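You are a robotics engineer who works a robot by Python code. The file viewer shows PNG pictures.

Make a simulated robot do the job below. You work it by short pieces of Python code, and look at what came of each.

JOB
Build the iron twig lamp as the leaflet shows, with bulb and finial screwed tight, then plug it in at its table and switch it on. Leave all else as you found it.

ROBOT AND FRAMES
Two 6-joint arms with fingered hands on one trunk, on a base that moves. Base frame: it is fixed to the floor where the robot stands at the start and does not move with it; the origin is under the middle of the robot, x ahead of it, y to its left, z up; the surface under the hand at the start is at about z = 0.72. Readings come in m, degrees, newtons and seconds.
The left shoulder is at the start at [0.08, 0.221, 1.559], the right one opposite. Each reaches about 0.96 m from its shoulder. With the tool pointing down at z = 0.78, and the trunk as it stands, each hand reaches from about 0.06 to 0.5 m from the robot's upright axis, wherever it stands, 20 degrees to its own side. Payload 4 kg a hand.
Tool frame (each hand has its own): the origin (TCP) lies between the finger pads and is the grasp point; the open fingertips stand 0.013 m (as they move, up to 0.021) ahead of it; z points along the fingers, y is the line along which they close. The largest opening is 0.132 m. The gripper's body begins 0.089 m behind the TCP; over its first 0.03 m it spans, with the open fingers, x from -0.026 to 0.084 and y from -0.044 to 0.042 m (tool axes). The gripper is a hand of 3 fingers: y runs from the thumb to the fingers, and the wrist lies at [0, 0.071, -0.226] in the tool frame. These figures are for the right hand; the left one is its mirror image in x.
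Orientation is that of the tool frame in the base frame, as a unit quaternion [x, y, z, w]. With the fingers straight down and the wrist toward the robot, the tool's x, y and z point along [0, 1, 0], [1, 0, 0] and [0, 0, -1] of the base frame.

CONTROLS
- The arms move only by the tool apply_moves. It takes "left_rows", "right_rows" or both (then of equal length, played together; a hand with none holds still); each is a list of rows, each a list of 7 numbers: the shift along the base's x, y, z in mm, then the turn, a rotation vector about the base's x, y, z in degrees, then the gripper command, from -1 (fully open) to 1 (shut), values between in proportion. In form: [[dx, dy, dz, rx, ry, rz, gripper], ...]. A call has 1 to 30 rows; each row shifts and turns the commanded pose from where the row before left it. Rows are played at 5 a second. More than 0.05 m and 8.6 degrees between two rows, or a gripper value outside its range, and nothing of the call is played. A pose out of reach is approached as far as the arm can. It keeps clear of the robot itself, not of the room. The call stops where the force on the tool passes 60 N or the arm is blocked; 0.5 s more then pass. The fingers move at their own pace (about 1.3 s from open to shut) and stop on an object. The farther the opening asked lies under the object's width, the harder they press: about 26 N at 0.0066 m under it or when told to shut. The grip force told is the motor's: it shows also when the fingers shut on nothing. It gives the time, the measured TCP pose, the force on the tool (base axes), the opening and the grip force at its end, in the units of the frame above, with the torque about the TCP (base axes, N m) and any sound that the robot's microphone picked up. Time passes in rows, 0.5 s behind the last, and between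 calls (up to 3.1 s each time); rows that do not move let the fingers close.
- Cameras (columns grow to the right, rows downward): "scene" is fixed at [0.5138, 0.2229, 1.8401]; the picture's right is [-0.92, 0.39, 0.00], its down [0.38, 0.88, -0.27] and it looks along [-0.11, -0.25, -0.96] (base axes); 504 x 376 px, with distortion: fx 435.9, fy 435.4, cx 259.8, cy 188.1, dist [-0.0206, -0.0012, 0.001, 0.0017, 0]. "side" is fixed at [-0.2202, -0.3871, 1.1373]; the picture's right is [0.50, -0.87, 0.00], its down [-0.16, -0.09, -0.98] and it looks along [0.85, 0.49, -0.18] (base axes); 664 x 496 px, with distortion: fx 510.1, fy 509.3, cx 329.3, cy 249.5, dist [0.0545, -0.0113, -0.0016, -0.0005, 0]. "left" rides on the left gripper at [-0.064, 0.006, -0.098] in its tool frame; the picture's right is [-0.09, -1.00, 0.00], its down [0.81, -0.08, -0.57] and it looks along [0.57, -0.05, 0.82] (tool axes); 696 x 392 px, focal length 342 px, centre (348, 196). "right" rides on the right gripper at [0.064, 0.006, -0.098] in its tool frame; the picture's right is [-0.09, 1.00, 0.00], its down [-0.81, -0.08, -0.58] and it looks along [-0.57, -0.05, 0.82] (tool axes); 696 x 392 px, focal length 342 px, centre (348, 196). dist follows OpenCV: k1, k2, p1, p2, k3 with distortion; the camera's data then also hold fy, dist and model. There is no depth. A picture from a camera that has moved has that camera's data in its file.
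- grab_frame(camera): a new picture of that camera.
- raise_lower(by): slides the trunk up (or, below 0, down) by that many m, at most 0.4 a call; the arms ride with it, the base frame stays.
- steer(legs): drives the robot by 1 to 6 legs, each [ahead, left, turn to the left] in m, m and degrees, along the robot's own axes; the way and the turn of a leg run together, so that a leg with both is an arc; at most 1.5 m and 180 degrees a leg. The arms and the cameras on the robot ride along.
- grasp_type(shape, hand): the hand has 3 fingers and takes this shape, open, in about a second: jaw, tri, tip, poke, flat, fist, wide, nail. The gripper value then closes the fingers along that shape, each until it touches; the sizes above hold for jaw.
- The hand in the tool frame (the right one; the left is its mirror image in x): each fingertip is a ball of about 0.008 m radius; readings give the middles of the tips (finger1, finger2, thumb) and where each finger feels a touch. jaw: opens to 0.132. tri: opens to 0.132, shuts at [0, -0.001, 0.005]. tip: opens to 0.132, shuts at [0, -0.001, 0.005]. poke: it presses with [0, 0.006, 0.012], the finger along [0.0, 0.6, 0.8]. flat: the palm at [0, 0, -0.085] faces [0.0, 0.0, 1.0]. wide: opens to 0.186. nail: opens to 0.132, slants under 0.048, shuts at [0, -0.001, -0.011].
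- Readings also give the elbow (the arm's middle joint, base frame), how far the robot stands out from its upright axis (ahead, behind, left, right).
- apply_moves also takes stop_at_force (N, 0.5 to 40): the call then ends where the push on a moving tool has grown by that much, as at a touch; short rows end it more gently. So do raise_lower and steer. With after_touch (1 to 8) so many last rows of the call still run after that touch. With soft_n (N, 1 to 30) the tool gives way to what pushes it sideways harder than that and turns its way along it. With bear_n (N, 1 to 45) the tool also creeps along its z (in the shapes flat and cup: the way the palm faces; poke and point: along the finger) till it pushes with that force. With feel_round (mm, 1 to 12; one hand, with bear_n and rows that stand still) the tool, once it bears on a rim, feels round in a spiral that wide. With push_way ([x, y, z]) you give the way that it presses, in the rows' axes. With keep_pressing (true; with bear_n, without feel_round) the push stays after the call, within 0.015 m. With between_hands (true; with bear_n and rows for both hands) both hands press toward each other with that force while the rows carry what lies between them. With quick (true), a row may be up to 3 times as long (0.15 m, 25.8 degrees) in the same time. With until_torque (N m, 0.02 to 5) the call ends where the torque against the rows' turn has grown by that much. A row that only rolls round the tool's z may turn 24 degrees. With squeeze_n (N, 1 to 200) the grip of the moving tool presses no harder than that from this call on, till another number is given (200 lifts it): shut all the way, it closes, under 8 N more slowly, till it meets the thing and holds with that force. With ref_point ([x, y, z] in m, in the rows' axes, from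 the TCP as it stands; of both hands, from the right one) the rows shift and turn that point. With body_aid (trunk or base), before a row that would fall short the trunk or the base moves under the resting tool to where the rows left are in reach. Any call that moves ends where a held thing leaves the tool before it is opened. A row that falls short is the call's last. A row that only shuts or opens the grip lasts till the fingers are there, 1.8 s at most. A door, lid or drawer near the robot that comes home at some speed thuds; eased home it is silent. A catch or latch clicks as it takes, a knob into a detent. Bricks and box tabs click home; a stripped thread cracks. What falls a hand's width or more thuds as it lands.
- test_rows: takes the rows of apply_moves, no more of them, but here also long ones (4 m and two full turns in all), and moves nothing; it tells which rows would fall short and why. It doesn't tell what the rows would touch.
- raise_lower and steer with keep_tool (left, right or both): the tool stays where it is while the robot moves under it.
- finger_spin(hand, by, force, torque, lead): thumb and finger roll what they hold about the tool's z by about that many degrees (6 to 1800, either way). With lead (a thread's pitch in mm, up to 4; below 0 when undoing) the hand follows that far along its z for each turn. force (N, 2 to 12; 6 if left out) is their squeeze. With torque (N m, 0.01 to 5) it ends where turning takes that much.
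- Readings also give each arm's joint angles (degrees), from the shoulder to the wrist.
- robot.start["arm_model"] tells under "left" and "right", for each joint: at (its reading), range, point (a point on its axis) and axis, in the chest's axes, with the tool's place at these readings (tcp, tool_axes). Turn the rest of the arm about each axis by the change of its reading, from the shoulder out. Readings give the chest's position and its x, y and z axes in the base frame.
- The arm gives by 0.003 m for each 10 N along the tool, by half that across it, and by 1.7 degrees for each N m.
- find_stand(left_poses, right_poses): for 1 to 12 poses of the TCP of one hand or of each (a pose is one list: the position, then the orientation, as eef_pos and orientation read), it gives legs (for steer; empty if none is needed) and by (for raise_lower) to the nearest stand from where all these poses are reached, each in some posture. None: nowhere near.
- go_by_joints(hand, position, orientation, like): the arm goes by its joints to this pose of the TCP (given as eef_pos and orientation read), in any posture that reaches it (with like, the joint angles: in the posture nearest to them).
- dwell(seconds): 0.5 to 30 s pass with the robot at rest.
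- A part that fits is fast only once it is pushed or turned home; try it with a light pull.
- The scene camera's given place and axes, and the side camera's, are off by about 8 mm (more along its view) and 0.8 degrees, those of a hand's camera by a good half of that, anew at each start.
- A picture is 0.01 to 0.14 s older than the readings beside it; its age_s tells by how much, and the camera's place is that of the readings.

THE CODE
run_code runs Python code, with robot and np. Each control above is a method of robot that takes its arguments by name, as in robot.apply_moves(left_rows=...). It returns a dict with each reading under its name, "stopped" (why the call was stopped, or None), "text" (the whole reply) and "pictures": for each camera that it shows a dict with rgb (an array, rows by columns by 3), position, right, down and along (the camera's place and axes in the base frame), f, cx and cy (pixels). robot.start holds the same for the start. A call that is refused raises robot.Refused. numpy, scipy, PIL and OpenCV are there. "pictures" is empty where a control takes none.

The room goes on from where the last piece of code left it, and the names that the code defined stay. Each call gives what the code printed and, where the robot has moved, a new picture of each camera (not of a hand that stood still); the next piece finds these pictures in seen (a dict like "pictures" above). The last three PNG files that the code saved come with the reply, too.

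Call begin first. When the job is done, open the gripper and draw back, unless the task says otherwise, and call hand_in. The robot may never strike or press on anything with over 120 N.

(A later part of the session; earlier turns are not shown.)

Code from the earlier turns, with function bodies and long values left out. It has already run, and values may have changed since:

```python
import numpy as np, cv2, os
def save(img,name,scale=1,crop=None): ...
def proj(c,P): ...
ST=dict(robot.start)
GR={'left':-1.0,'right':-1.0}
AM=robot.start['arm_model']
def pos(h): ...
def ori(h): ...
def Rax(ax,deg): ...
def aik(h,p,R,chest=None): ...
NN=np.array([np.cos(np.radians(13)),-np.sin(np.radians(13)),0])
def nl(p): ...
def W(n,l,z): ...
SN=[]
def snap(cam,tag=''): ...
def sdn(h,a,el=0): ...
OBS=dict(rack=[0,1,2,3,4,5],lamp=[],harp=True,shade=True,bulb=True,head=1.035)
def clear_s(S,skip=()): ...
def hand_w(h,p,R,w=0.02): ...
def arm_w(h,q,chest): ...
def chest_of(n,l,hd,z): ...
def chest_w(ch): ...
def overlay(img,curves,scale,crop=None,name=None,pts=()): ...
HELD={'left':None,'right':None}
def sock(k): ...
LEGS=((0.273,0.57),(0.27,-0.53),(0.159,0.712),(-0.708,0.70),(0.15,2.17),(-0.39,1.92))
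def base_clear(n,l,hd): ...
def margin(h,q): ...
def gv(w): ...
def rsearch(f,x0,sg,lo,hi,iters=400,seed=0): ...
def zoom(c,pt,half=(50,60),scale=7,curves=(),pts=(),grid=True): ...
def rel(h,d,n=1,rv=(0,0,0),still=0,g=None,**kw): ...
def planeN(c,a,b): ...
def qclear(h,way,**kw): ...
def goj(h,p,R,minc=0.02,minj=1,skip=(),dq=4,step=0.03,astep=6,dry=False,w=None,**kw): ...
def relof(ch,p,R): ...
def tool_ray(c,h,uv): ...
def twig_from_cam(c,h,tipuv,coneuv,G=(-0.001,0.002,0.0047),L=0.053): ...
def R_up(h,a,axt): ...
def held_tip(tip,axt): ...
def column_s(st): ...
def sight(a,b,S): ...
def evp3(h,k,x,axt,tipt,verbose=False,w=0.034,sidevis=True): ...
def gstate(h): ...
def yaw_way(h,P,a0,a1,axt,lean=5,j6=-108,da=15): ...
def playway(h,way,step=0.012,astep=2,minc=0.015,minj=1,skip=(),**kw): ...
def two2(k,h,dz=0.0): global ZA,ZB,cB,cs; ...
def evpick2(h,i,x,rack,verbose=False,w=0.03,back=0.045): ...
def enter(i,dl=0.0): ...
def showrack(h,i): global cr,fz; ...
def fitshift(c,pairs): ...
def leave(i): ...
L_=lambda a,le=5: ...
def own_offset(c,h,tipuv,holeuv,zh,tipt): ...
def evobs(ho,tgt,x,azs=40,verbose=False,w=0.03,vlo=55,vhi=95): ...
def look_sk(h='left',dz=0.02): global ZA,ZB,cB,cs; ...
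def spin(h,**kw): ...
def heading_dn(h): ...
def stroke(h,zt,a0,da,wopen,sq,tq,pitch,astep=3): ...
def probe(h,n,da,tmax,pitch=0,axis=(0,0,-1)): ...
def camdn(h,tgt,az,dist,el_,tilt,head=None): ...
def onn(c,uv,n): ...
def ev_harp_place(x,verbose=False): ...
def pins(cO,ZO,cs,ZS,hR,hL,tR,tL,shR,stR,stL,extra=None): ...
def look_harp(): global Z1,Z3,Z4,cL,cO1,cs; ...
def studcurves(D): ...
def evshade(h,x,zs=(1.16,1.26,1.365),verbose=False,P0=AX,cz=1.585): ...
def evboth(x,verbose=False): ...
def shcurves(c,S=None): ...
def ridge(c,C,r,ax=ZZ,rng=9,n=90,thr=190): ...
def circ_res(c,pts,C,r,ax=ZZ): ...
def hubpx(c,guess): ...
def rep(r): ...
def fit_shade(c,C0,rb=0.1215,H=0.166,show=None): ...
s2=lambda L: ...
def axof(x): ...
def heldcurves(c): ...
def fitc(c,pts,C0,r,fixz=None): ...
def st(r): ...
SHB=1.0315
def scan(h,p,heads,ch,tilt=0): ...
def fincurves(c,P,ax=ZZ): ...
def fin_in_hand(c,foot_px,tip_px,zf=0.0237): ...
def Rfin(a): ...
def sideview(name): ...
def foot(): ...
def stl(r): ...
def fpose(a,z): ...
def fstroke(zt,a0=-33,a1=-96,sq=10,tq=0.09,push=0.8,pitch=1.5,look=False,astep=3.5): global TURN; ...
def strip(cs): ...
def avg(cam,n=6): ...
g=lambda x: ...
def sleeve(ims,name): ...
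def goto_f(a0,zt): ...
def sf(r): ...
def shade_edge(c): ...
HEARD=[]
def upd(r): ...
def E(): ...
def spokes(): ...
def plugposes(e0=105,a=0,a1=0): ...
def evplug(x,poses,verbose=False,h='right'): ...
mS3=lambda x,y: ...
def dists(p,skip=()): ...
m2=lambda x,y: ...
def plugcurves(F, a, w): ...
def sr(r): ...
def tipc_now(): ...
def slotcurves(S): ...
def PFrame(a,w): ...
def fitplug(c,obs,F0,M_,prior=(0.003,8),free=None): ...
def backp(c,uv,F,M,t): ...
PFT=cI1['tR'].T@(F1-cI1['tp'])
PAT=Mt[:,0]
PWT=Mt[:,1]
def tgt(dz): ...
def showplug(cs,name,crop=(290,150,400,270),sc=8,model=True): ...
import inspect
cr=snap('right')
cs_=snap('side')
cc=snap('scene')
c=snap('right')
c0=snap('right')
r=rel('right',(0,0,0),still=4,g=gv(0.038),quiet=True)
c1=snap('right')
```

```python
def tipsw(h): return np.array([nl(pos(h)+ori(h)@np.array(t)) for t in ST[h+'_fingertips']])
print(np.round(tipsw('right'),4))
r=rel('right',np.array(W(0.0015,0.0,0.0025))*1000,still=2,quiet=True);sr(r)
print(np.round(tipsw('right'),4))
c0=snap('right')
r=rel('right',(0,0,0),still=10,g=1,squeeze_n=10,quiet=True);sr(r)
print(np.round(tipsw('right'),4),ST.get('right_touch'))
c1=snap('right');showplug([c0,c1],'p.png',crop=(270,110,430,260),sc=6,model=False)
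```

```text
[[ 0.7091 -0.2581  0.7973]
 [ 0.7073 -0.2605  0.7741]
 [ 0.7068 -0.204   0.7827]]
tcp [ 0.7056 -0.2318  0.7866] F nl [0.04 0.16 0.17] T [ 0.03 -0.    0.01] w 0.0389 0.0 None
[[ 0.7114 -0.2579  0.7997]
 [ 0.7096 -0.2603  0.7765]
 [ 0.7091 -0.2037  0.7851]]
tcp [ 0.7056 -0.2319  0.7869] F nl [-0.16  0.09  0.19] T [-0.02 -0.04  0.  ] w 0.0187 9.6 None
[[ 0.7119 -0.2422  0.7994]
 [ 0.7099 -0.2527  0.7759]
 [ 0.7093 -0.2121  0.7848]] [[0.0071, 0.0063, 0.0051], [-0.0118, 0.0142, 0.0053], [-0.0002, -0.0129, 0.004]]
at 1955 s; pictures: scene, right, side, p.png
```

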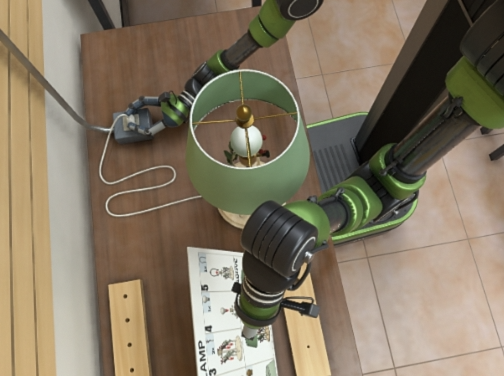

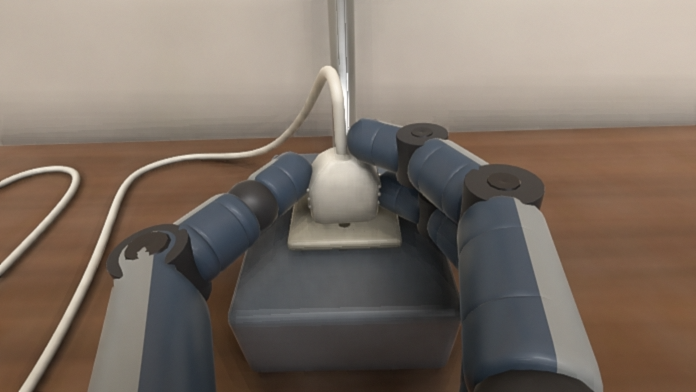

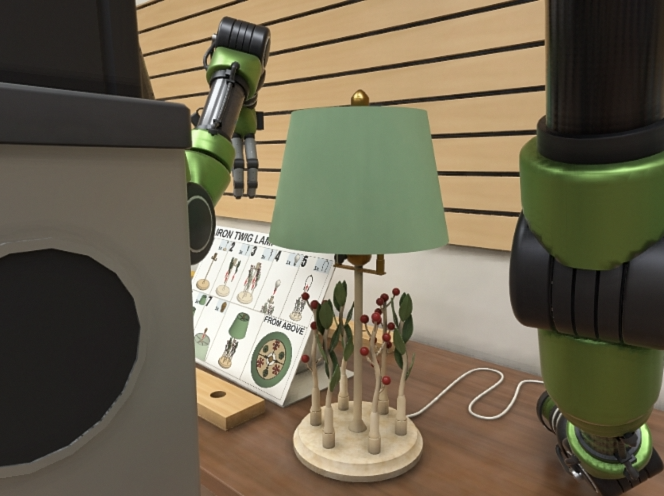

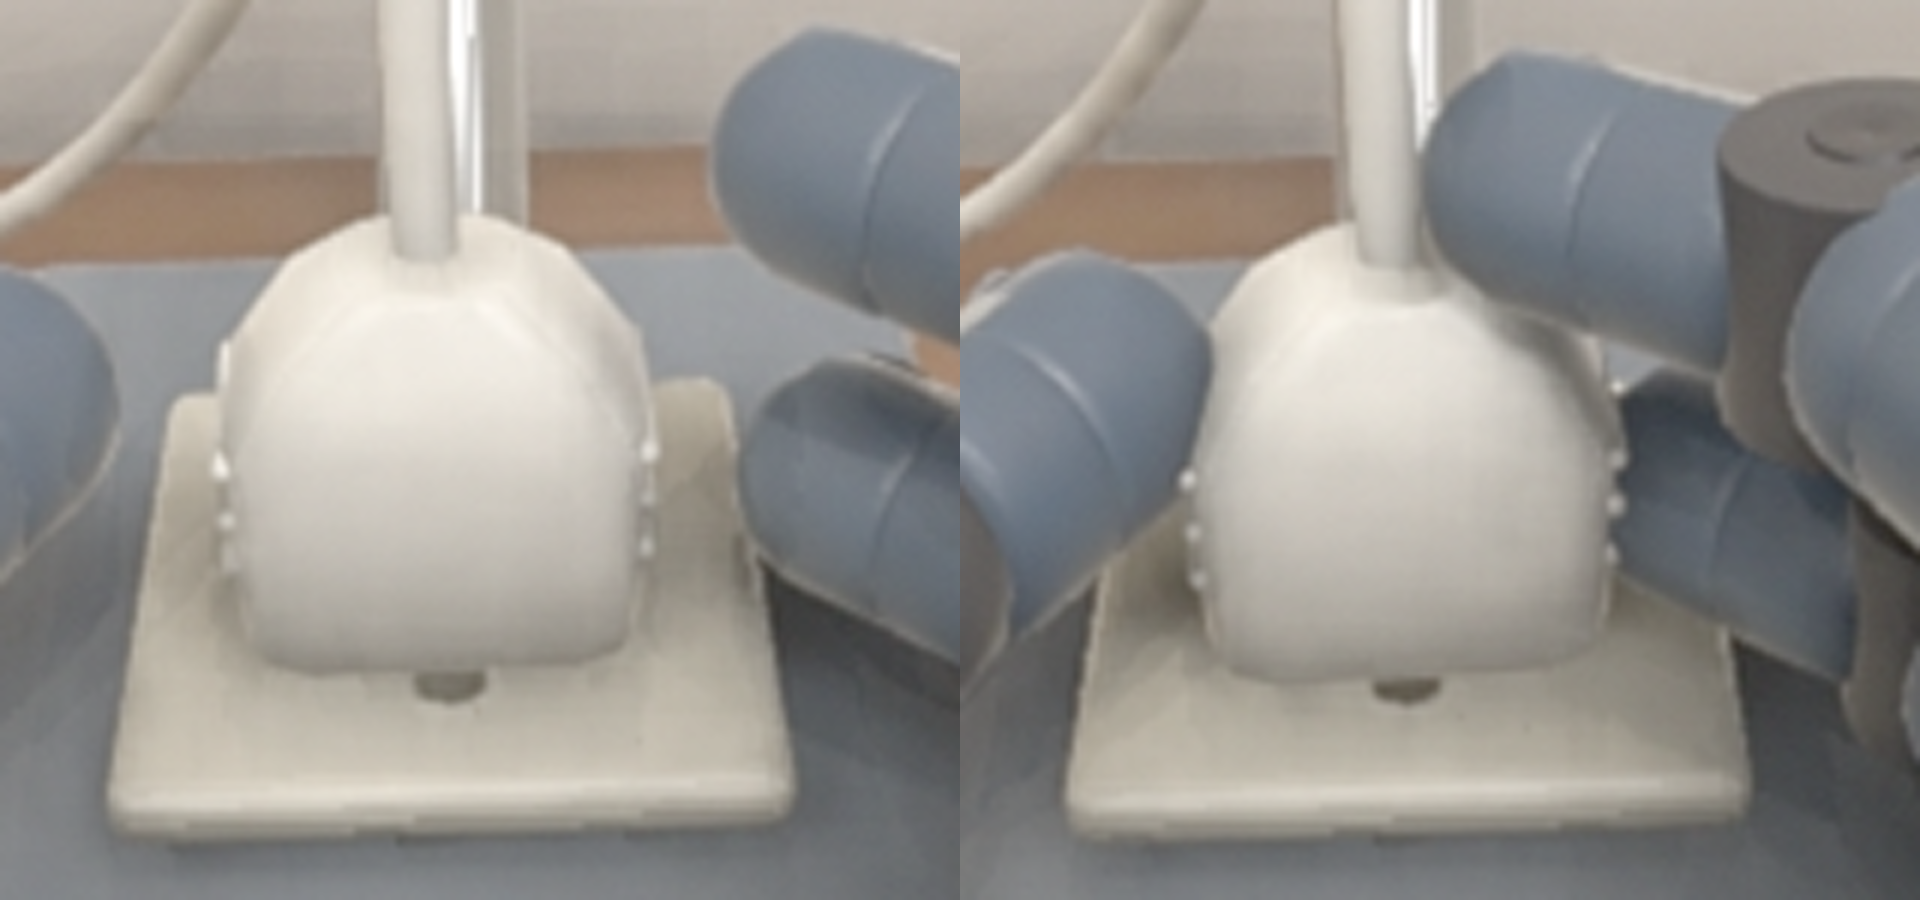

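```python
for i in range(9):
    r=rel('right',(0,0,-1.0),still=2,quiet=True,squeeze_n=16);F=sr(r)
    print('   ',np.round(tipsw('right')[:,2],4),ST.get('right_touch'))
    if F[2]>13 or r.get('heard'): break
c2=snap('right');showplug([c1,c2],'p.png',crop=(270,110,430,260),sc=6,model=False)
```

```text
tcp [ 0.7061 -0.2322  0.7868] F nl [-0.6   0.66  3.  ] T [-0.01  0.02  0.03] w 0.0187 15.8 None
    [0.7993 0.7761 0.7852] [[0.0071, 0.0069, 0.0049], [-0.0107, 0.0137, 0.0054], [-0.0014, -0.0134, 0.0043]]
   ** heard snap at 1956.7
tcp [ 0.7078 -0.2317  0.7872] F nl [ 2.13 -0.42  5.49] T [-0.01 -0.02 -0.01] w 0.0187 15.8 None
    [0.7997 0.7766 0.7856] [[0.0071, 0.0067, 0.0052], [-0.0112, 0.0143, 0.0049], [-0.0005, -0.0122, 0.0039]]
at 1957 s; pictures: scene, side, p.png
```

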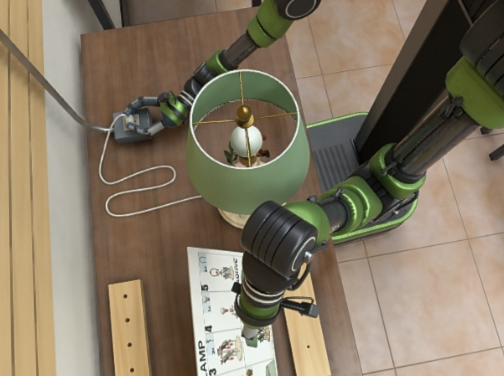

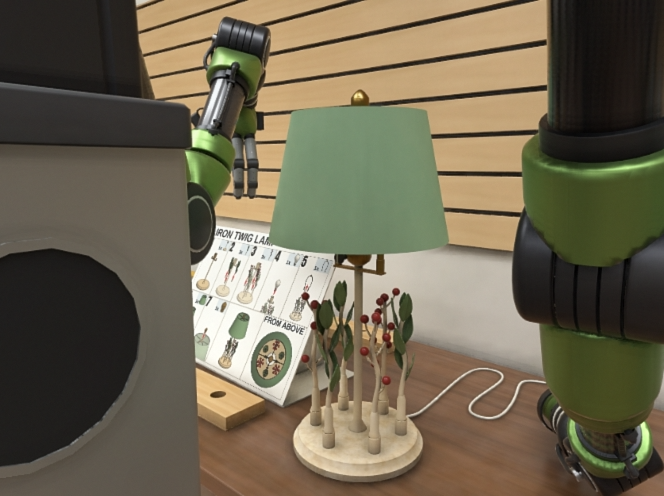

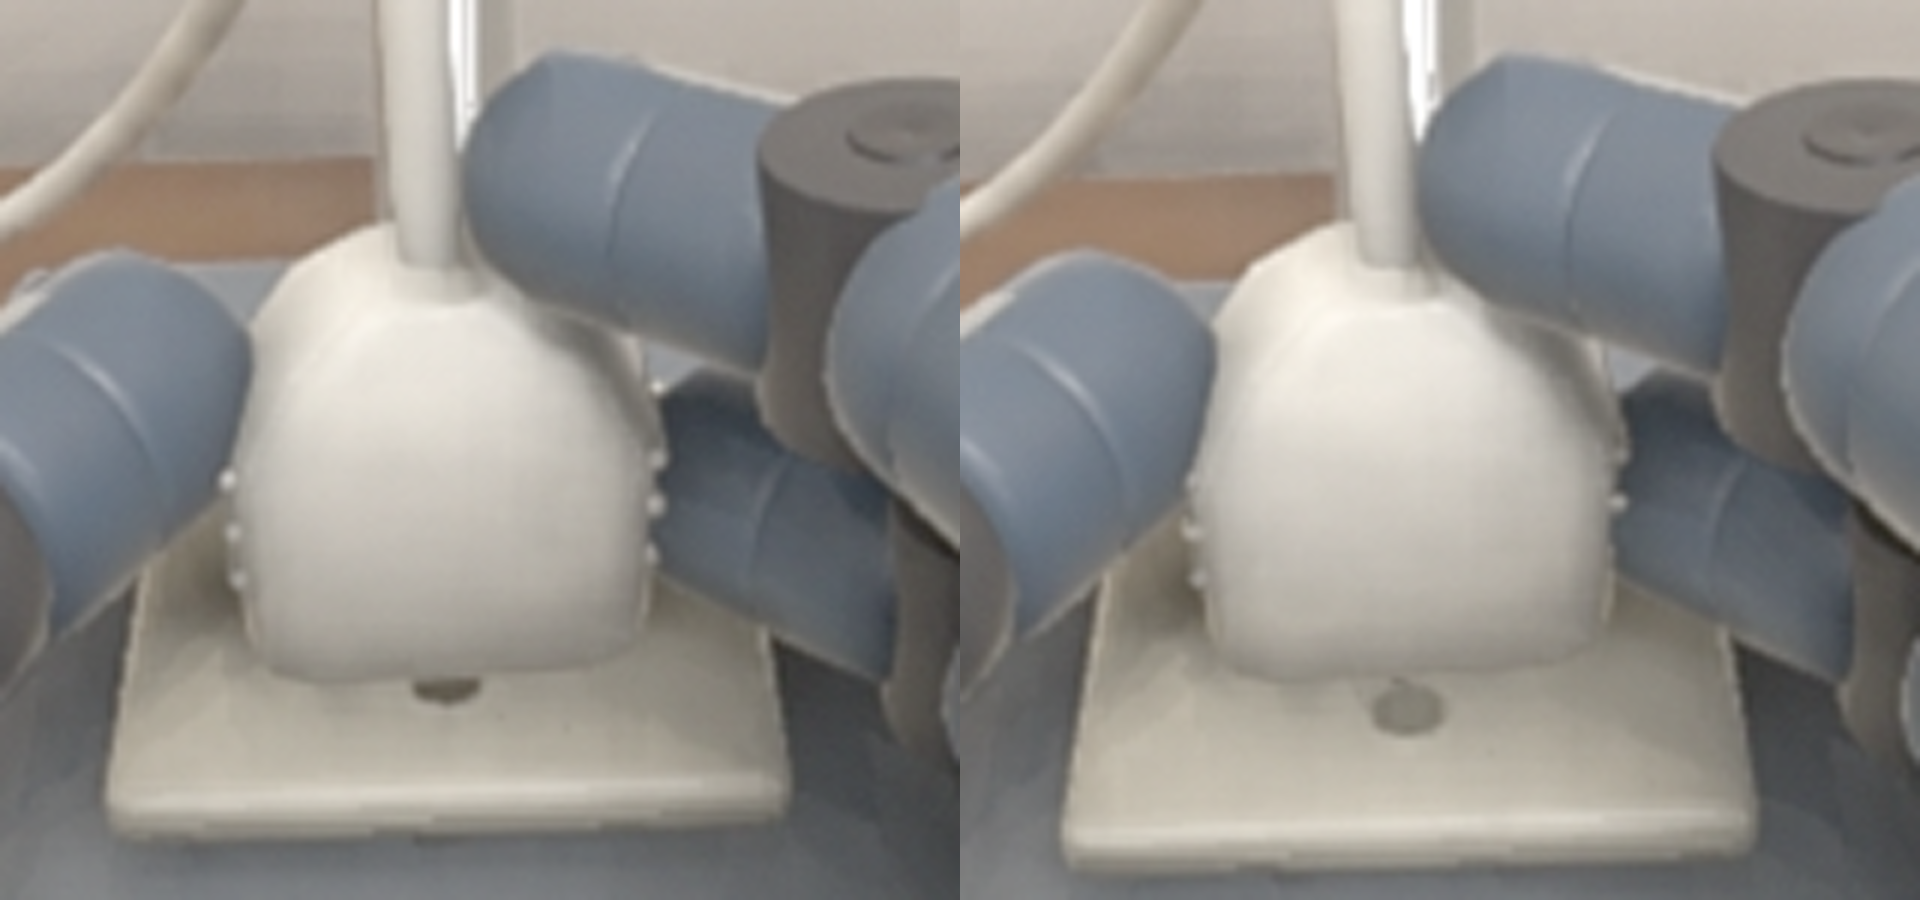

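```python
r=rel('right',np.array(W(0.0004,0,0.0010))*1000,still=2,quiet=True);sr(r)
r=rel('right',(0,0,0),still=5,g=gv(0.05),quiet=True);sr(r)
HELD['right']=None
c3=snap('right')
r=rel('right',np.array(W(-0.03,0,0.008))*1000,n=4,still=1,quiet=True);sr(r)
c4=snap('right');showplug([c3,c4],'p.png',crop=(270,80,430,260),sc=6,model=False)
print(HEARD[-3:], shade_edge(snap('side')))
```

```text
tcp [ 0.7079 -0.2317  0.7872] F nl [2.41 0.34 5.09] T [-0.01  0.02 -0.02] w 0.0187 16.2 None
tcp [ 0.7077 -0.2322  0.7871] F nl [0.25 0.43 0.26] T [0.01 0.02 0.  ] w 0.0501 0.0 None
tcp [ 0.6753 -0.2324  0.7943] F nl [-0.03 -0.31  0.  ] T [-0.01  0.03  0.02] w 0.0501 0.0 None
[(1833.0, 'pop'), (1847.7, 'snap'), (1956.7, 'snap')] 252.68932038834953
at 1961 s; pictures: scene, right, side, p.png
```

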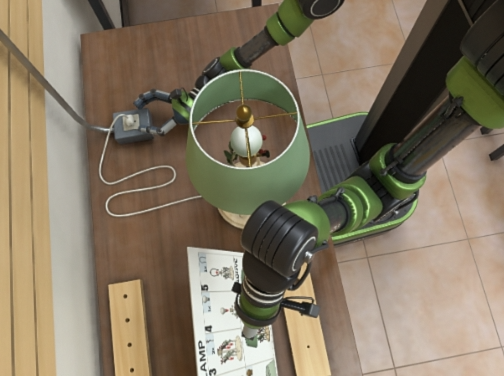

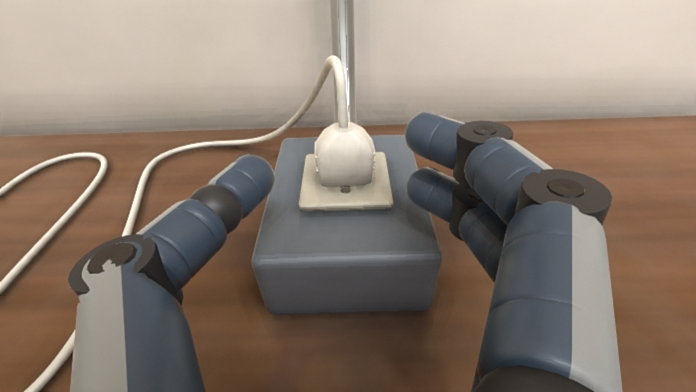

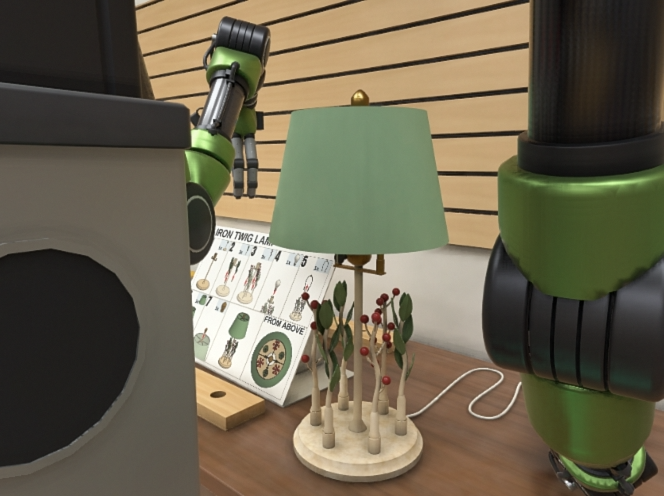

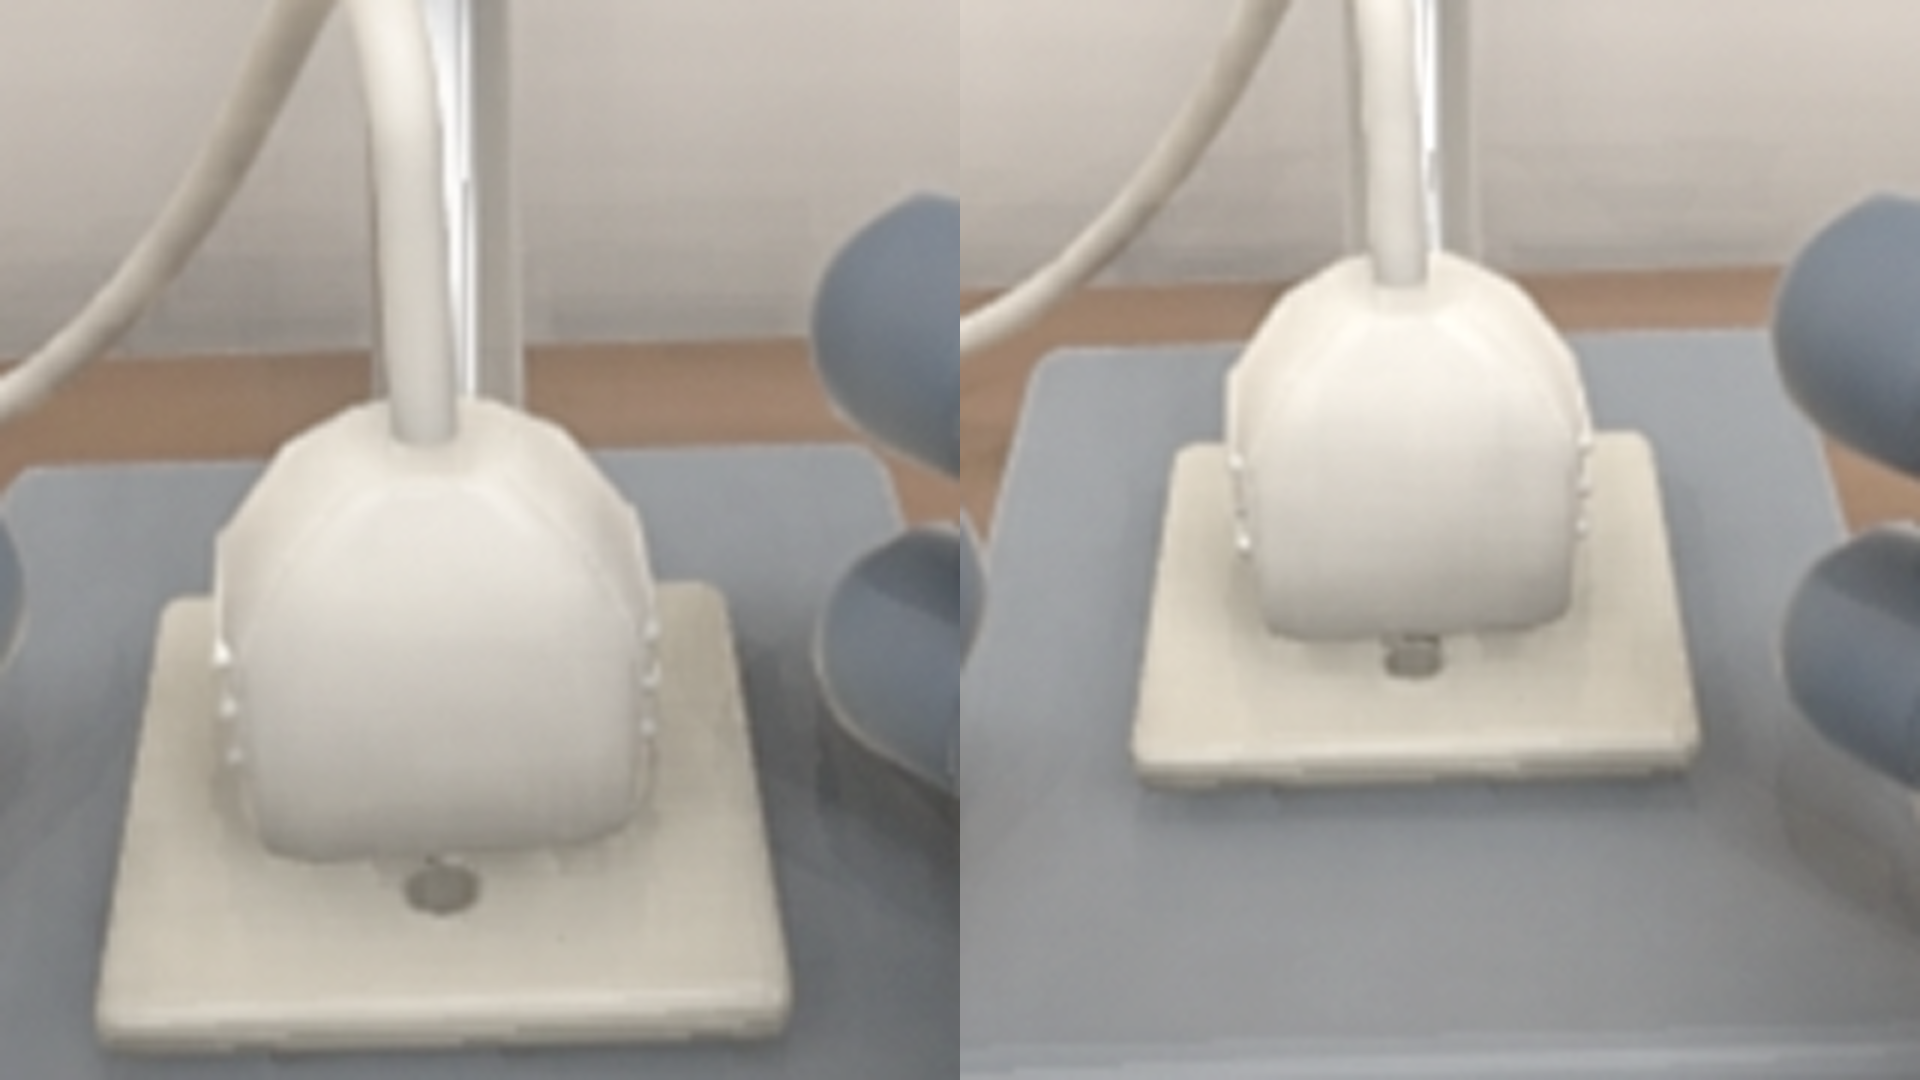

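```python
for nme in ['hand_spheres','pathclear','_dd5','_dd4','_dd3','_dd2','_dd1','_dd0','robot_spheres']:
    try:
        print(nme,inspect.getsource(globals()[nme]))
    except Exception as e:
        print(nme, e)
print(len(SN))
import glob,os
print(sorted(os.listdir('.')))
# find pictures that see the knob from close
KN=W(0.3775,0.016,1.009)
for i,c in enumerate(SN):
    if c['cam'] in('left','right'):
        d=KN-np.array(c['position']);dist=np.linalg.norm(d)
        if d@np.array(c['along'])>0:
            uv=proj(c,KN)
            if dist<0.25 and 0<uv[0]<696 and 0<uv[1]<392: print(i,c['cam'],c['tag'],round(dist,3),np.round(uv),np.round(nl(c['position']),3))
```

```text
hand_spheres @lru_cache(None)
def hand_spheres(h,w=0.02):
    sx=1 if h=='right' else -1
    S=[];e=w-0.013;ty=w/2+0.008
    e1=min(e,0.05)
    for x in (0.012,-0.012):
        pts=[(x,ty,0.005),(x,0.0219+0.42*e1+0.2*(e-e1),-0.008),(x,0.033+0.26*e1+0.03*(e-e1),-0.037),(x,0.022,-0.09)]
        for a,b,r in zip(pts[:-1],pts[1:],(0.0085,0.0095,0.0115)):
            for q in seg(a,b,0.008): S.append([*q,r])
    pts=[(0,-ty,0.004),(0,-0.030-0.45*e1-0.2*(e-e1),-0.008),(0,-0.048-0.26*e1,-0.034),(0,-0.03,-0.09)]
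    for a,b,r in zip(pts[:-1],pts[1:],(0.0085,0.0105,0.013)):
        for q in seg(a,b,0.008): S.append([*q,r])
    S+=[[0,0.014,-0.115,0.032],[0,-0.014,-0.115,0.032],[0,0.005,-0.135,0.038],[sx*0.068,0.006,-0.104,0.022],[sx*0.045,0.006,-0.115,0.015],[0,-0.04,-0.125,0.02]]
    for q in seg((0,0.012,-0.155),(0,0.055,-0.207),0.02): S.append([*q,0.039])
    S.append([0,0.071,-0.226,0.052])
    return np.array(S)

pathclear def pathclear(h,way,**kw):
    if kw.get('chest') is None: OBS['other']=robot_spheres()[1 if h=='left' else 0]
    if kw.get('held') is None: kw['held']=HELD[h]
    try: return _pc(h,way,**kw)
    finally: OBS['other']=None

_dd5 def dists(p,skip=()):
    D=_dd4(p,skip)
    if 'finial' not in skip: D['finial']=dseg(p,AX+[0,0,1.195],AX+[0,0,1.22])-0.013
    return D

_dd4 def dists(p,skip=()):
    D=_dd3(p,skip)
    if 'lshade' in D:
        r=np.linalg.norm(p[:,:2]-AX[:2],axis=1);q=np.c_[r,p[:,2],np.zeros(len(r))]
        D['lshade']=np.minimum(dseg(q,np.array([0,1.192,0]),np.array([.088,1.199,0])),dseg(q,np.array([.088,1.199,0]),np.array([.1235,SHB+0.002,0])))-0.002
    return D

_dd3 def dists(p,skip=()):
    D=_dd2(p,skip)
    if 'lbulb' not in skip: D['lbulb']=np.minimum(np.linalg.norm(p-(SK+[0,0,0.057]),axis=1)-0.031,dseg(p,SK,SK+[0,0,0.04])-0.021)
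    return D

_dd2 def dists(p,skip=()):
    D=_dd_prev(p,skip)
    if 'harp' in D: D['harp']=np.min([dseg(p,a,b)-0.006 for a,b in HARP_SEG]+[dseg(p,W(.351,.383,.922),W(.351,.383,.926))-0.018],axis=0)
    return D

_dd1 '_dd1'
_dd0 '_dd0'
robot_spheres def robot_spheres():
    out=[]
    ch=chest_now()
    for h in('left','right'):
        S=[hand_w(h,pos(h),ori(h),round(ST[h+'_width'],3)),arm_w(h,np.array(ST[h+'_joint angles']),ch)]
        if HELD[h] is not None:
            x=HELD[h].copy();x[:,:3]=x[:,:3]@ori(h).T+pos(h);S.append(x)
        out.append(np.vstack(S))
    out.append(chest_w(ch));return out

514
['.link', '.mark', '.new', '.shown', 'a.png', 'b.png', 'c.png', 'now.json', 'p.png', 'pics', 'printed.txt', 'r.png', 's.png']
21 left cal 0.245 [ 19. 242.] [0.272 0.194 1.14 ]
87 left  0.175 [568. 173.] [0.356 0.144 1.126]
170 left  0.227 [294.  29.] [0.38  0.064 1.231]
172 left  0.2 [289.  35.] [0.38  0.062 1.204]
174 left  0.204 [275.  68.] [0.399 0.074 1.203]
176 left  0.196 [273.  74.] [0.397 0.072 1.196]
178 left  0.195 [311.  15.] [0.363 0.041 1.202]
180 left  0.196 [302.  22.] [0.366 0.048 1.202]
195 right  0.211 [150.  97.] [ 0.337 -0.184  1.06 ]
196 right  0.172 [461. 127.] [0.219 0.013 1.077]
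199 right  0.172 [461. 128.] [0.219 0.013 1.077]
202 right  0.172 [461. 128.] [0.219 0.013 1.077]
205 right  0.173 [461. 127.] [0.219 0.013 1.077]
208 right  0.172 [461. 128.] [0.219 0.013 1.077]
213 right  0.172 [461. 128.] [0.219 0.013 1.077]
at 1961 s; pictures: none, as the robot has not moved
```

```python
ims=[]
for i in (195,196):
    im,_=zoom(SN[i],KN,half=(70,60),scale=7);ims.append(im)
save(np.hstack([g(x) for x in ims]),'a.png')
save(np.vstack([g(SN[195]['rgb']),g(SN[196]['rgb'])]),'b.png')
```

```text
crop origin 80 35 scale 7
crop origin 377 65 scale 7
at 1961 s; pictures: a.png, b.png
```

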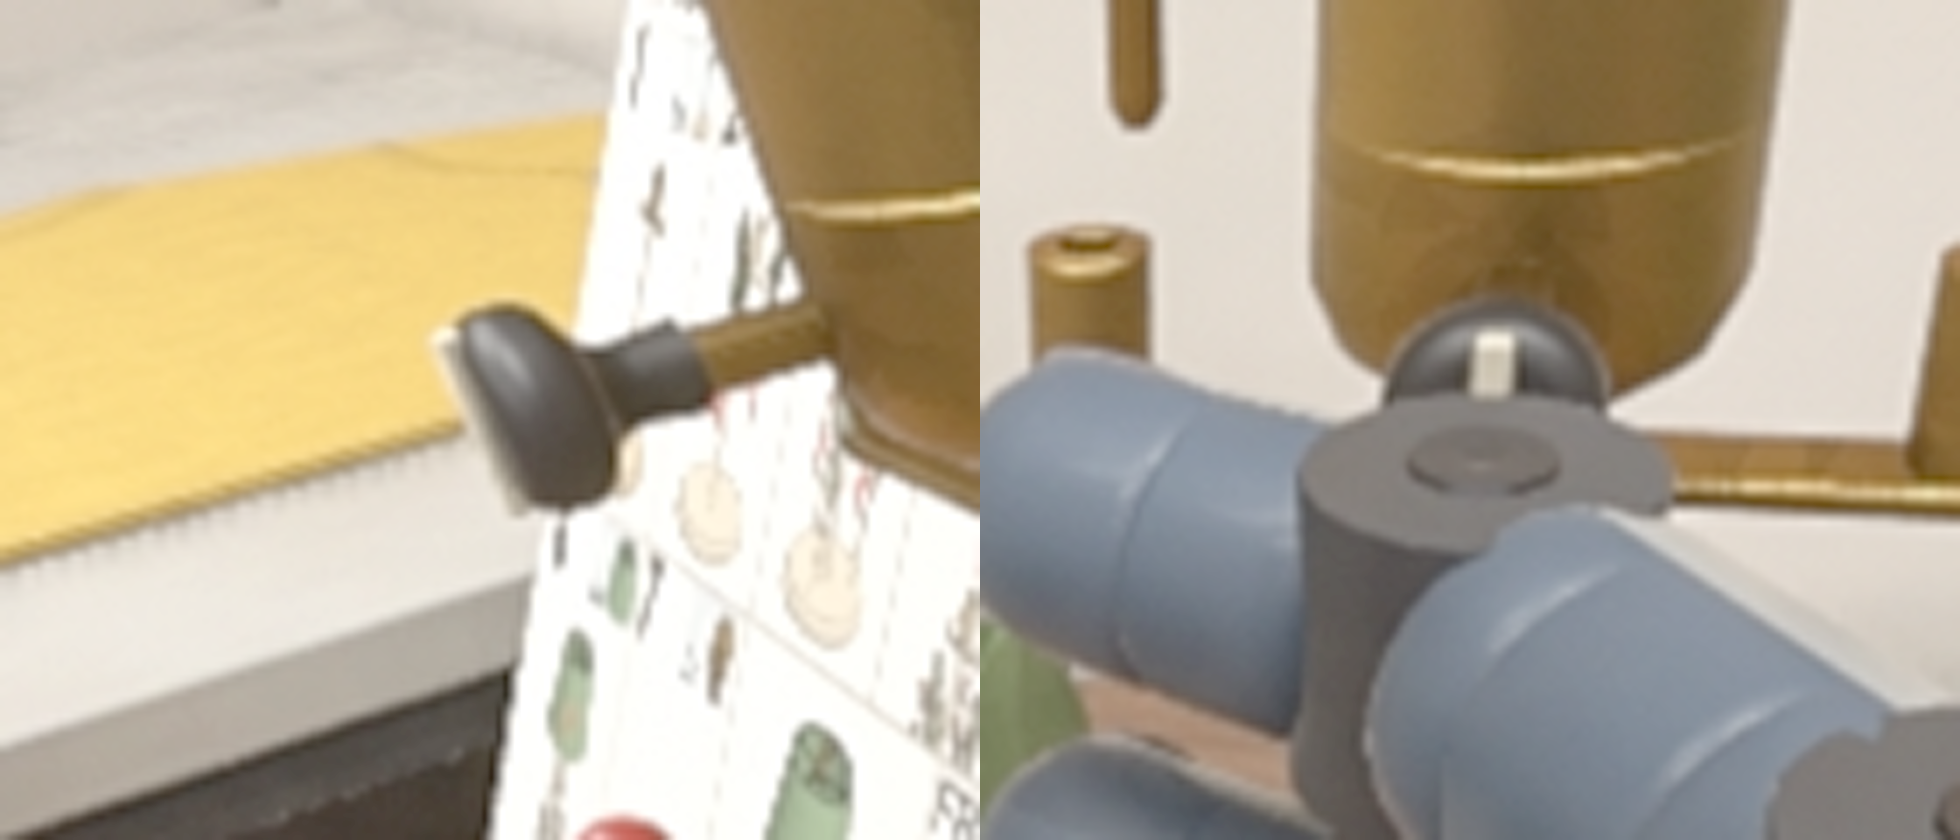

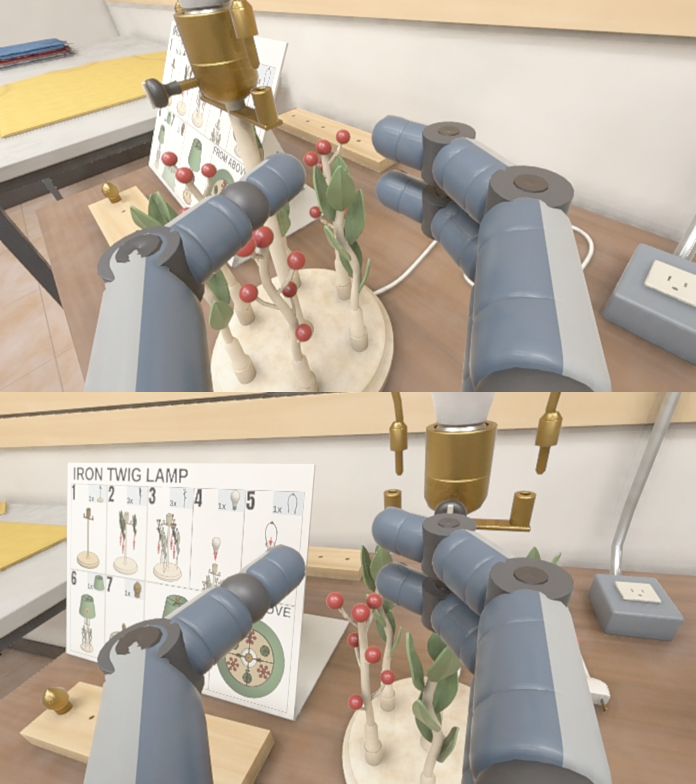

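```python
print(OBS.keys())
D=dists(np.array([KN]));print({k:round(float(v[0]),3) for k,v in D.items()})
print(SHB)
```

```text
dict_keys(['rack', 'lamp', 'harp', 'shade', 'bulb', 'head', 'other', 'lharp', 'lshade'])
{'wall': 0.457, 'table': 0.289, 'grey': 0.68, 'rear': 1.038, 'rackboard': 0.475, 'partsboard': 0.315, 'leaflet': 0.237, 'ltw5': 0.092, 'ltw1': 0.091, 'ltw3': 0.048, 'ltw0': 0.103, 'ltw2': 0.064, 'ltw4': 0.066, 'stem': 0.037, 'head': -0.006, 'lbase': 0.241, 'lharp': 0.053, 'lshade': 0.081, 'green': 0.659, 'lbulb': 0.035, 'finial': 0.178, 'outlet': 0.425, 'conduit': 0.491}
1.0315
at 1961 s; pictures: none, as the robot has not moved
```

```python
KH=W(0.3815,0.016,1.009)  # knob head centre
def kpose(h,phi,el,az,KHc=None,axis=None,ph0=0):
    # tilt (el<0 = pointing upward, az) is given at roll ph0; then rigid turn about the knob axis by phi-ph0 (clockwise +)
    K=KH if KHc is None else KHc; ax=NN if axis is None else axis
    R0=sdn(h,az,el); R0=Rax(R0[:,2],ph0)@R0
    R=Rax(ax,phi-ph0)@R0
    return K-R@np.array([0,-0.0025,0.0045]),R
def bodybox(h):
    sx=1 if h=='right' else -1
    P=[]
    for x in np.linspace(-0.026,0.084,12):
        for y in np.linspace(-0.044,0.042,9):
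            P.append([sx*x,y,-0.089,0])
    return np.array(P)
def kclear(h,p,R,w=0.02):
    S=hand_w(h,p,R,w);D=dists(S[:,:3],('head',));nf=len(S)-12
    B=bodybox(h)[:,:3]@R.T+p;DB=dists(B)
    tw=min((D[k]-S[:,3]).min() for k in D if k.startswith('ltw'))
    return (D['lshade']-S[:,3])[:nf].min(),(D['lshade']-S[:,3])[nf:].min(),DB['lshade'].min(),tw
for el in (-10,-15,-20,-25):
    print('el',el)
    for phi in (-120,-105,-90,-75,-60,-45,-30,-15,0,15,30,45,60):
        p,R=kpose('right',phi,el,0,ph0=phi)
        print('   phi',phi,np.round(np.array(kclear('right',p,R))*1000))
print([np.round(nl(sock(k)),3) for k in range(6)])
```

```text
el -10
   phi -120 [-5. 14. 14. -5.]
   phi -105 [ -5.  13.  14. -16.]
   phi -90 [ -3.  13.  14. -20.]
   phi -75 [ -5.  13.  14. -14.]
   phi -60 [-5. 14. 14. -3.]
   phi -45 [-3. 16. 14.  9.]
   phi -30 [ 0. 16. 14. 21.]
   phi -15 [ 6. 16. 14. 30.]
   phi 0 [13. 15. 14. 28.]
   phi 15 [13. 15. 14. 18.]
   phi 30 [ 5. 15. 14.  7.]
   phi 45 [-1. 16. 14. -2.]
   phi 60 [-6. 17. 14. -8.]
el -15
   phi -120 [-0. 21. 17. -8.]
   phi -105 [ -0.  20.  17. -19.]
   phi -90 [  2.  20.  17. -23.]
   phi -75 [ -0.  20.  17. -17.]
   phi -60 [ 0. 20. 17. -6.]
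   phi -45 [ 2. 17. 17.  6.]
   phi -30 [ 6. 17. 18. 17.]
   phi -15 [12. 17. 17. 26.]
   phi 0 [19. 17. 17. 24.]
   phi 15 [19. 17. 17. 14.]
   phi 30 [10. 16. 17.  4.]
   phi 45 [ 4. 19. 17. -5.]
   phi 60 [ -1.  23.  17. -12.]
el -20
   phi -120 [  5.  28.  21. -10.]
   phi -105 [  5.  27.  22. -20.]
   phi -90 [  7.  27.  23. -25.]
   phi -75 [  5.  27.  22. -19.]
   phi -60 [ 5. 24. 21. -8.]
   phi -45 [ 7. 20. 22.  4.]
   phi -30 [11. 18. 22. 13.]
   phi -15 [17. 18. 22. 23.]
   phi 0 [25. 18. 22. 20.]
   phi 15 [24. 18. 22. 11.]
   phi 30 [15. 19. 22.  1.]
   phi 45 [ 8. 23. 22. -8.]
   phi 60 [  3.  30.  22. -15.]
el -25
   phi -120 [ 10.  35.  27. -12.]
   phi -105 [ 10.  34.  28. -22.]
   phi -90 [ 11.  34.  29. -27.]
   phi -75 [ 10.  34.  28. -21.]
   phi -60 [ 10.  29.  26. -10.]
   phi -45 [13. 24. 26.  1.]
   phi -30 [17. 22. 26.  9.]
   phi -15 [22. 21. 26. 19.]
   phi 0 [30. 21. 26. 16.]
   phi 15 [28. 21. 26.  7.]
   phi 30 [19. 24. 26. -2.]
   phi 45 [ 12.  28.  26. -11.]
   phi 60 [  7.  36.  27. -19.]
[array([0.485, 0.015, 0.768]), array([0.453, 0.07 , 0.768]), array([0.389, 0.07 , 0.768]), array([0.357, 0.015, 0.768]), array([ 0.389, -0.041,  0.768]), array([ 0.453, -0.04 ,  0.768])]
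at 1961 s; pictures: none, as the robot has not moved
```

```python
def kposes(h):
    P=[]
    for phi in (-70,-45,-20,0,20,45):
        P.append(kpose(h,phi if h=='right' else -phi,-20,0,ph0=0))
    p,R=kpose(h,0,-20,0)
    P.append((p-0.14*NN,R))
    return P
def evk(x,h='right',verbose=False):
    n,l,hd,z=x;ch=chest_of(n,l,hd,z);bc=base_clear(n,l,hd)
    best_=-99
    for sg in (-1,1):
        m=99;qs=[]
        for p,R in kposes(h):
            s=[q for q in aik(h,p,R,ch) if q[5]*sg>0]
            if not s: m=-99;break
            q=s[0];qs.append(q)
            m=min(m,margin(h,q),q[3]-12,abs(q[5])-15)
            S=arm_w(h,q,ch);c=clear_s(S)[0];m=min(m,(c-0.02)*1000)
            cw=chest_w(ch);d=(np.linalg.norm(S[8:,None,:3]-cw[None,:,:3],axis=2)-S[8:,None,3]-cw[None,:,3]).min();m=min(m,(d-0.0)*1000)
        if m>-99 and len(qs)>1: 
            j=np.abs(np.diff(np.array(qs[:6]),axis=0)).max()
            if j>70: m=min(m,70-j)
        if verbose: print(sg,round(m,1),*[np.round(q) for q in qs],sep='\n   ')
        best_=max(best_,m)
    return min(best_,(bc-0.04)*1000)
for seed,x0 in enumerate([(-0.25,0.2,0,1.4),(-0.25,0.04,10,1.3),(-0.3,0.3,-10,1.2),(-0.15,0.04,-4,1.5)]):
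    fx,x=rsearch(evk,x0,(0.04,0.05,6,0.05),(-0.4,-0.15,-30,1.0),(0.05,0.45,40,1.58),iters=150,seed=seed)
    print(round(fx,1),np.round(x,3))
print(LEGS, ST['right_joint angles'])
```

```text
25.3 [-0.355  0.284 -7.843  1.415]
17.2 [-0.332  0.148  0.973  1.465]
28.7 [-0.351  0.412 -3.571  1.217]
14.7 [-0.029 -0.15   6.628  1.276]
((0.273, 0.57), (0.27, -0.53), (0.159, 0.712), (-0.708, 0.7), (0.15, 2.17), (-0.39, 1.92)) [-2.8, 6.0, 0.0, 47.0, 128.8, -42.6, -51.0]
at 1961 s; pictures: none, as the robot has not moved
```

```python
for x in [(-0.355,0.284,-7.8,1.415),(-0.332,0.148,1,1.465),(-0.351,0.412,-3.6,1.217),(-0.029,-0.15,6.6,1.276),(-0.3,0.22,0,1.42),(-0.3,0.22,0,1.3),(-0.35,0.22,0,1.42)]:
    print(x,round(base_clear(*x[:3]),3));evk(x,verbose=True)
print(AM['right']['range'])
```

```text
(-0.355, 0.284, -7.8, 1.415) 0.069
-1
   3.9
   [  8.  18.   0.  75.  50. -58. -41.]
   [  9.  19.   0.  65.  75. -58. -43.]
   [  8.  21.   0.  54. 100. -61. -45.]
   [  5.  23.   0.  46. 119. -65. -45.]
   [  2.  24.   0.  40. 138. -68. -43.]
   [ -4.  24.   0.  39. 160. -70. -37.]
   [ 11.  -2.   0.  79. 113. -66. -34.]
1
   25.3
   [   8.   18.    0.   75. -130.   58.  139.]
   [   9.   19.    0.   65. -105.   58.  137.]
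   [  8.  21.   0.  54. -80.  61. 135.]
   [  5.  23.   0.  46. -61.  65. 135.]
   [  2.  24.   0.  40. -42.  68. 137.]
   [ -4.  24.   0.  39. -20.  70. 143.]
   [ 11.  -2.   0.  79. -67.  66. 146.]
(-0.332, 0.148, 1, 1.465) 0.106
-1
   -9.6
   [  3.   6.   0.  83.  44. -44. -32.]
   [  4.   8.   0.  73.  77. -44. -44.]
   [  2.  10.   0.  61. 109. -48. -54.]
   [ -1.  14.   0.  51. 132. -56. -59.]
   [ -5.  17.   0.  42. 152. -65. -59.]
   [-11.  21.   0.  34. 174. -75. -53.]
   [ -2. -10.   0.  79. 131. -53. -56.]
1
   17.1
   [   3.    6.    0.   83. -136.   44.  148.]
   [   4.    8.    0.   73. -103.   44.  136.]
   [  2.  10.   0.  61. -71.  48. 126.]
   [ -1.  14.   0.  51. -48.  56. 121.]
   [ -5.  17.   0.  42. -28.  65. 121.]
   [-11.  21.   0.  34.  -6.  75. 127.]
   [ -2. -10.   0.  79. -49.  53. 124.]
(-0.351, 0.412, -3.6, 1.217) 0.08
-1
   28.7
   [ 27.  29.   0.  92.  50. -86. -28.]
   [ 28.  27.   0.  87.  69. -82. -19.]
   [ 27.  24.   0.  83.  86. -75. -10.]
   [ 25.  22.   0.  82. 101. -67.  -4.]
   [ 21.  19.   0.  83. 115. -59.   1.]
   [ 16.  16.   0.  85. 135. -45.   4.]
   [ 34.   4.   0. 106. 101. -75.   5.]
1
   -285.2
   [  27.   29.    0.   92. -130.   86.  152.]
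   [  28.   27.    0.   87. -111.   82.  161.]
   [ 27.  24.   0.  83. -94.  75. 170.]
   [ 25.  22.   0.  82. -79.  67. 176.]
   [  21.   19.    0.   83.  -65.   59. -179.]
   [  16.   16.    0.   85.  -45.   45. -176.]
   [  34.    4.    0.  106.  -79.   75. -175.]
(-0.029, -0.15, 6.6, 1.276) 0.131
-1
   -255.9
   [-65.  -8.   0. 130. -34. -73.  55.]
   [-64. -12.   0. 126. -39. -49.  80.]
   [-65. -12.   0. 118. -64. -31. 122.]
   [ -66.  -10.    0.  111. -100.  -31.  170.]
   [ -68.   -5.    0.  103. -123.  -42. -156.]
   [ -70.    2.    0.   94. -133.  -60. -131.]
   [ -92.  -11.    0.  112. -101.  -55.  164.]
1
   14.7
   [ -65.   -8.    0.  130.  146.   73. -125.]
   [ -64.  -12.    0.  126.  141.   49. -100.]
   [-65. -12.   0. 118. 116.  31. -58.]
   [-66. -10.   0. 111.  80.  31. -10.]
   [-68.  -5.   0. 103.  57.  42.  24.]
   [-70.   2.   0.  94.  47.  60.  49.]
   [-92. -11.   0. 112.  79.  55. -16.]
(-0.3, 0.22, 0, 1.42) 0.14
-1
   -0.9
   [ 12.   2.   0.  94.  46. -57. -34.]
   [ 13.   3.   0.  86.  72. -56. -37.]
   [ 11.   4.   0.  77.  98. -56. -39.]
   [  8.   5.   0.  71. 119. -57. -41.]
   [  4.   6.   0.  66. 140. -59. -42.]
   [ -3.   7.   0.  64. 165. -62. -41.]
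   [ 13. -16.   0.  92. 116. -61. -39.]
1
   10.9
   [  12.    2.    0.   94. -134.   57.  146.]
   [  13.    3.    0.   86. -108.   56.  143.]
   [ 11.   4.   0.  77. -82.  56. 141.]
   [  8.   5.   0.  71. -61.  57. 139.]
   [  4.   6.   0.  66. -41.  59. 138.]
   [ -3.   7.   0.  64. -15.  62. 139.]
   [ 13. -16.   0.  92. -64.  61. 141.]
(-0.3, 0.22, 0, 1.3) 0.14
-1
   4.6
   [ 12.   6.   0. 111.  39. -72. -19.]
   [ 13.   4.   0. 105.  61. -64. -15.]
   [ 11.   3.   0.  99.  84. -56. -15.]
   [  8.   2.   0.  95. 104. -50. -17.]
   [  4.   1.   0.  92. 127. -44. -22.]
   [ -3.   1.   0.  91. 159. -41. -33.]
   [ 13. -19.   0. 115. 105. -54. -17.]
1
   6.7
   [  12.    6.    0.  111. -141.   72.  161.]
   [  13.    4.    0.  105. -119.   64.  165.]
   [ 11.   3.   0.  99. -96.  56. 165.]
   [  8.   2.   0.  95. -76.  50. 163.]
   [  4.   1.   0.  92. -53.  44. 158.]
   [ -3.   1.   0.  91. -21.  41. 147.]
   [ 13. -19.   0. 115. -75.  54. 163.]
(-0.35, 0.22, 0, 1.42) 0.09
-1
   -1.0
   [ 11.  10.   0.  85.  46. -55. -35.]
   [ 12.  11.   0.  76.  73. -54. -38.]
   [ 10.  12.   0.  66. 100. -55. -43.]
   [  7.  14.   0.  59. 121. -58. -45.]
   [  3.  15.   0.  53. 141. -62. -45.]
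   [ -3.  16.   0.  50. 165. -65. -42.]
   [ 11.  -9.   0.  86. 117. -59. -39.]
1
   18.1
   [  11.   10.    0.   85. -134.   55.  145.]
   [  12.   11.    0.   76. -107.   54.  142.]
   [ 10.  12.   0.  66. -80.  55. 137.]
   [  7.  14.   0.  59. -59.  58. 135.]
   [  3.  15.   0.  53. -39.  62. 135.]
   [ -3.  16.   0.  50. -15.  65. 138.]
   [ 11.  -9.   0.  86. -63.  59. 141.]
[[-107.0, 107.0], [-66.0, 124.0], [0.0, 0.0], [2.0, 147.0], [-164.0, 164.0], [-115.0, 115.0], [-172.0, 172.0]]
at 1961 s; pictures: none, as the robot has not moved
```

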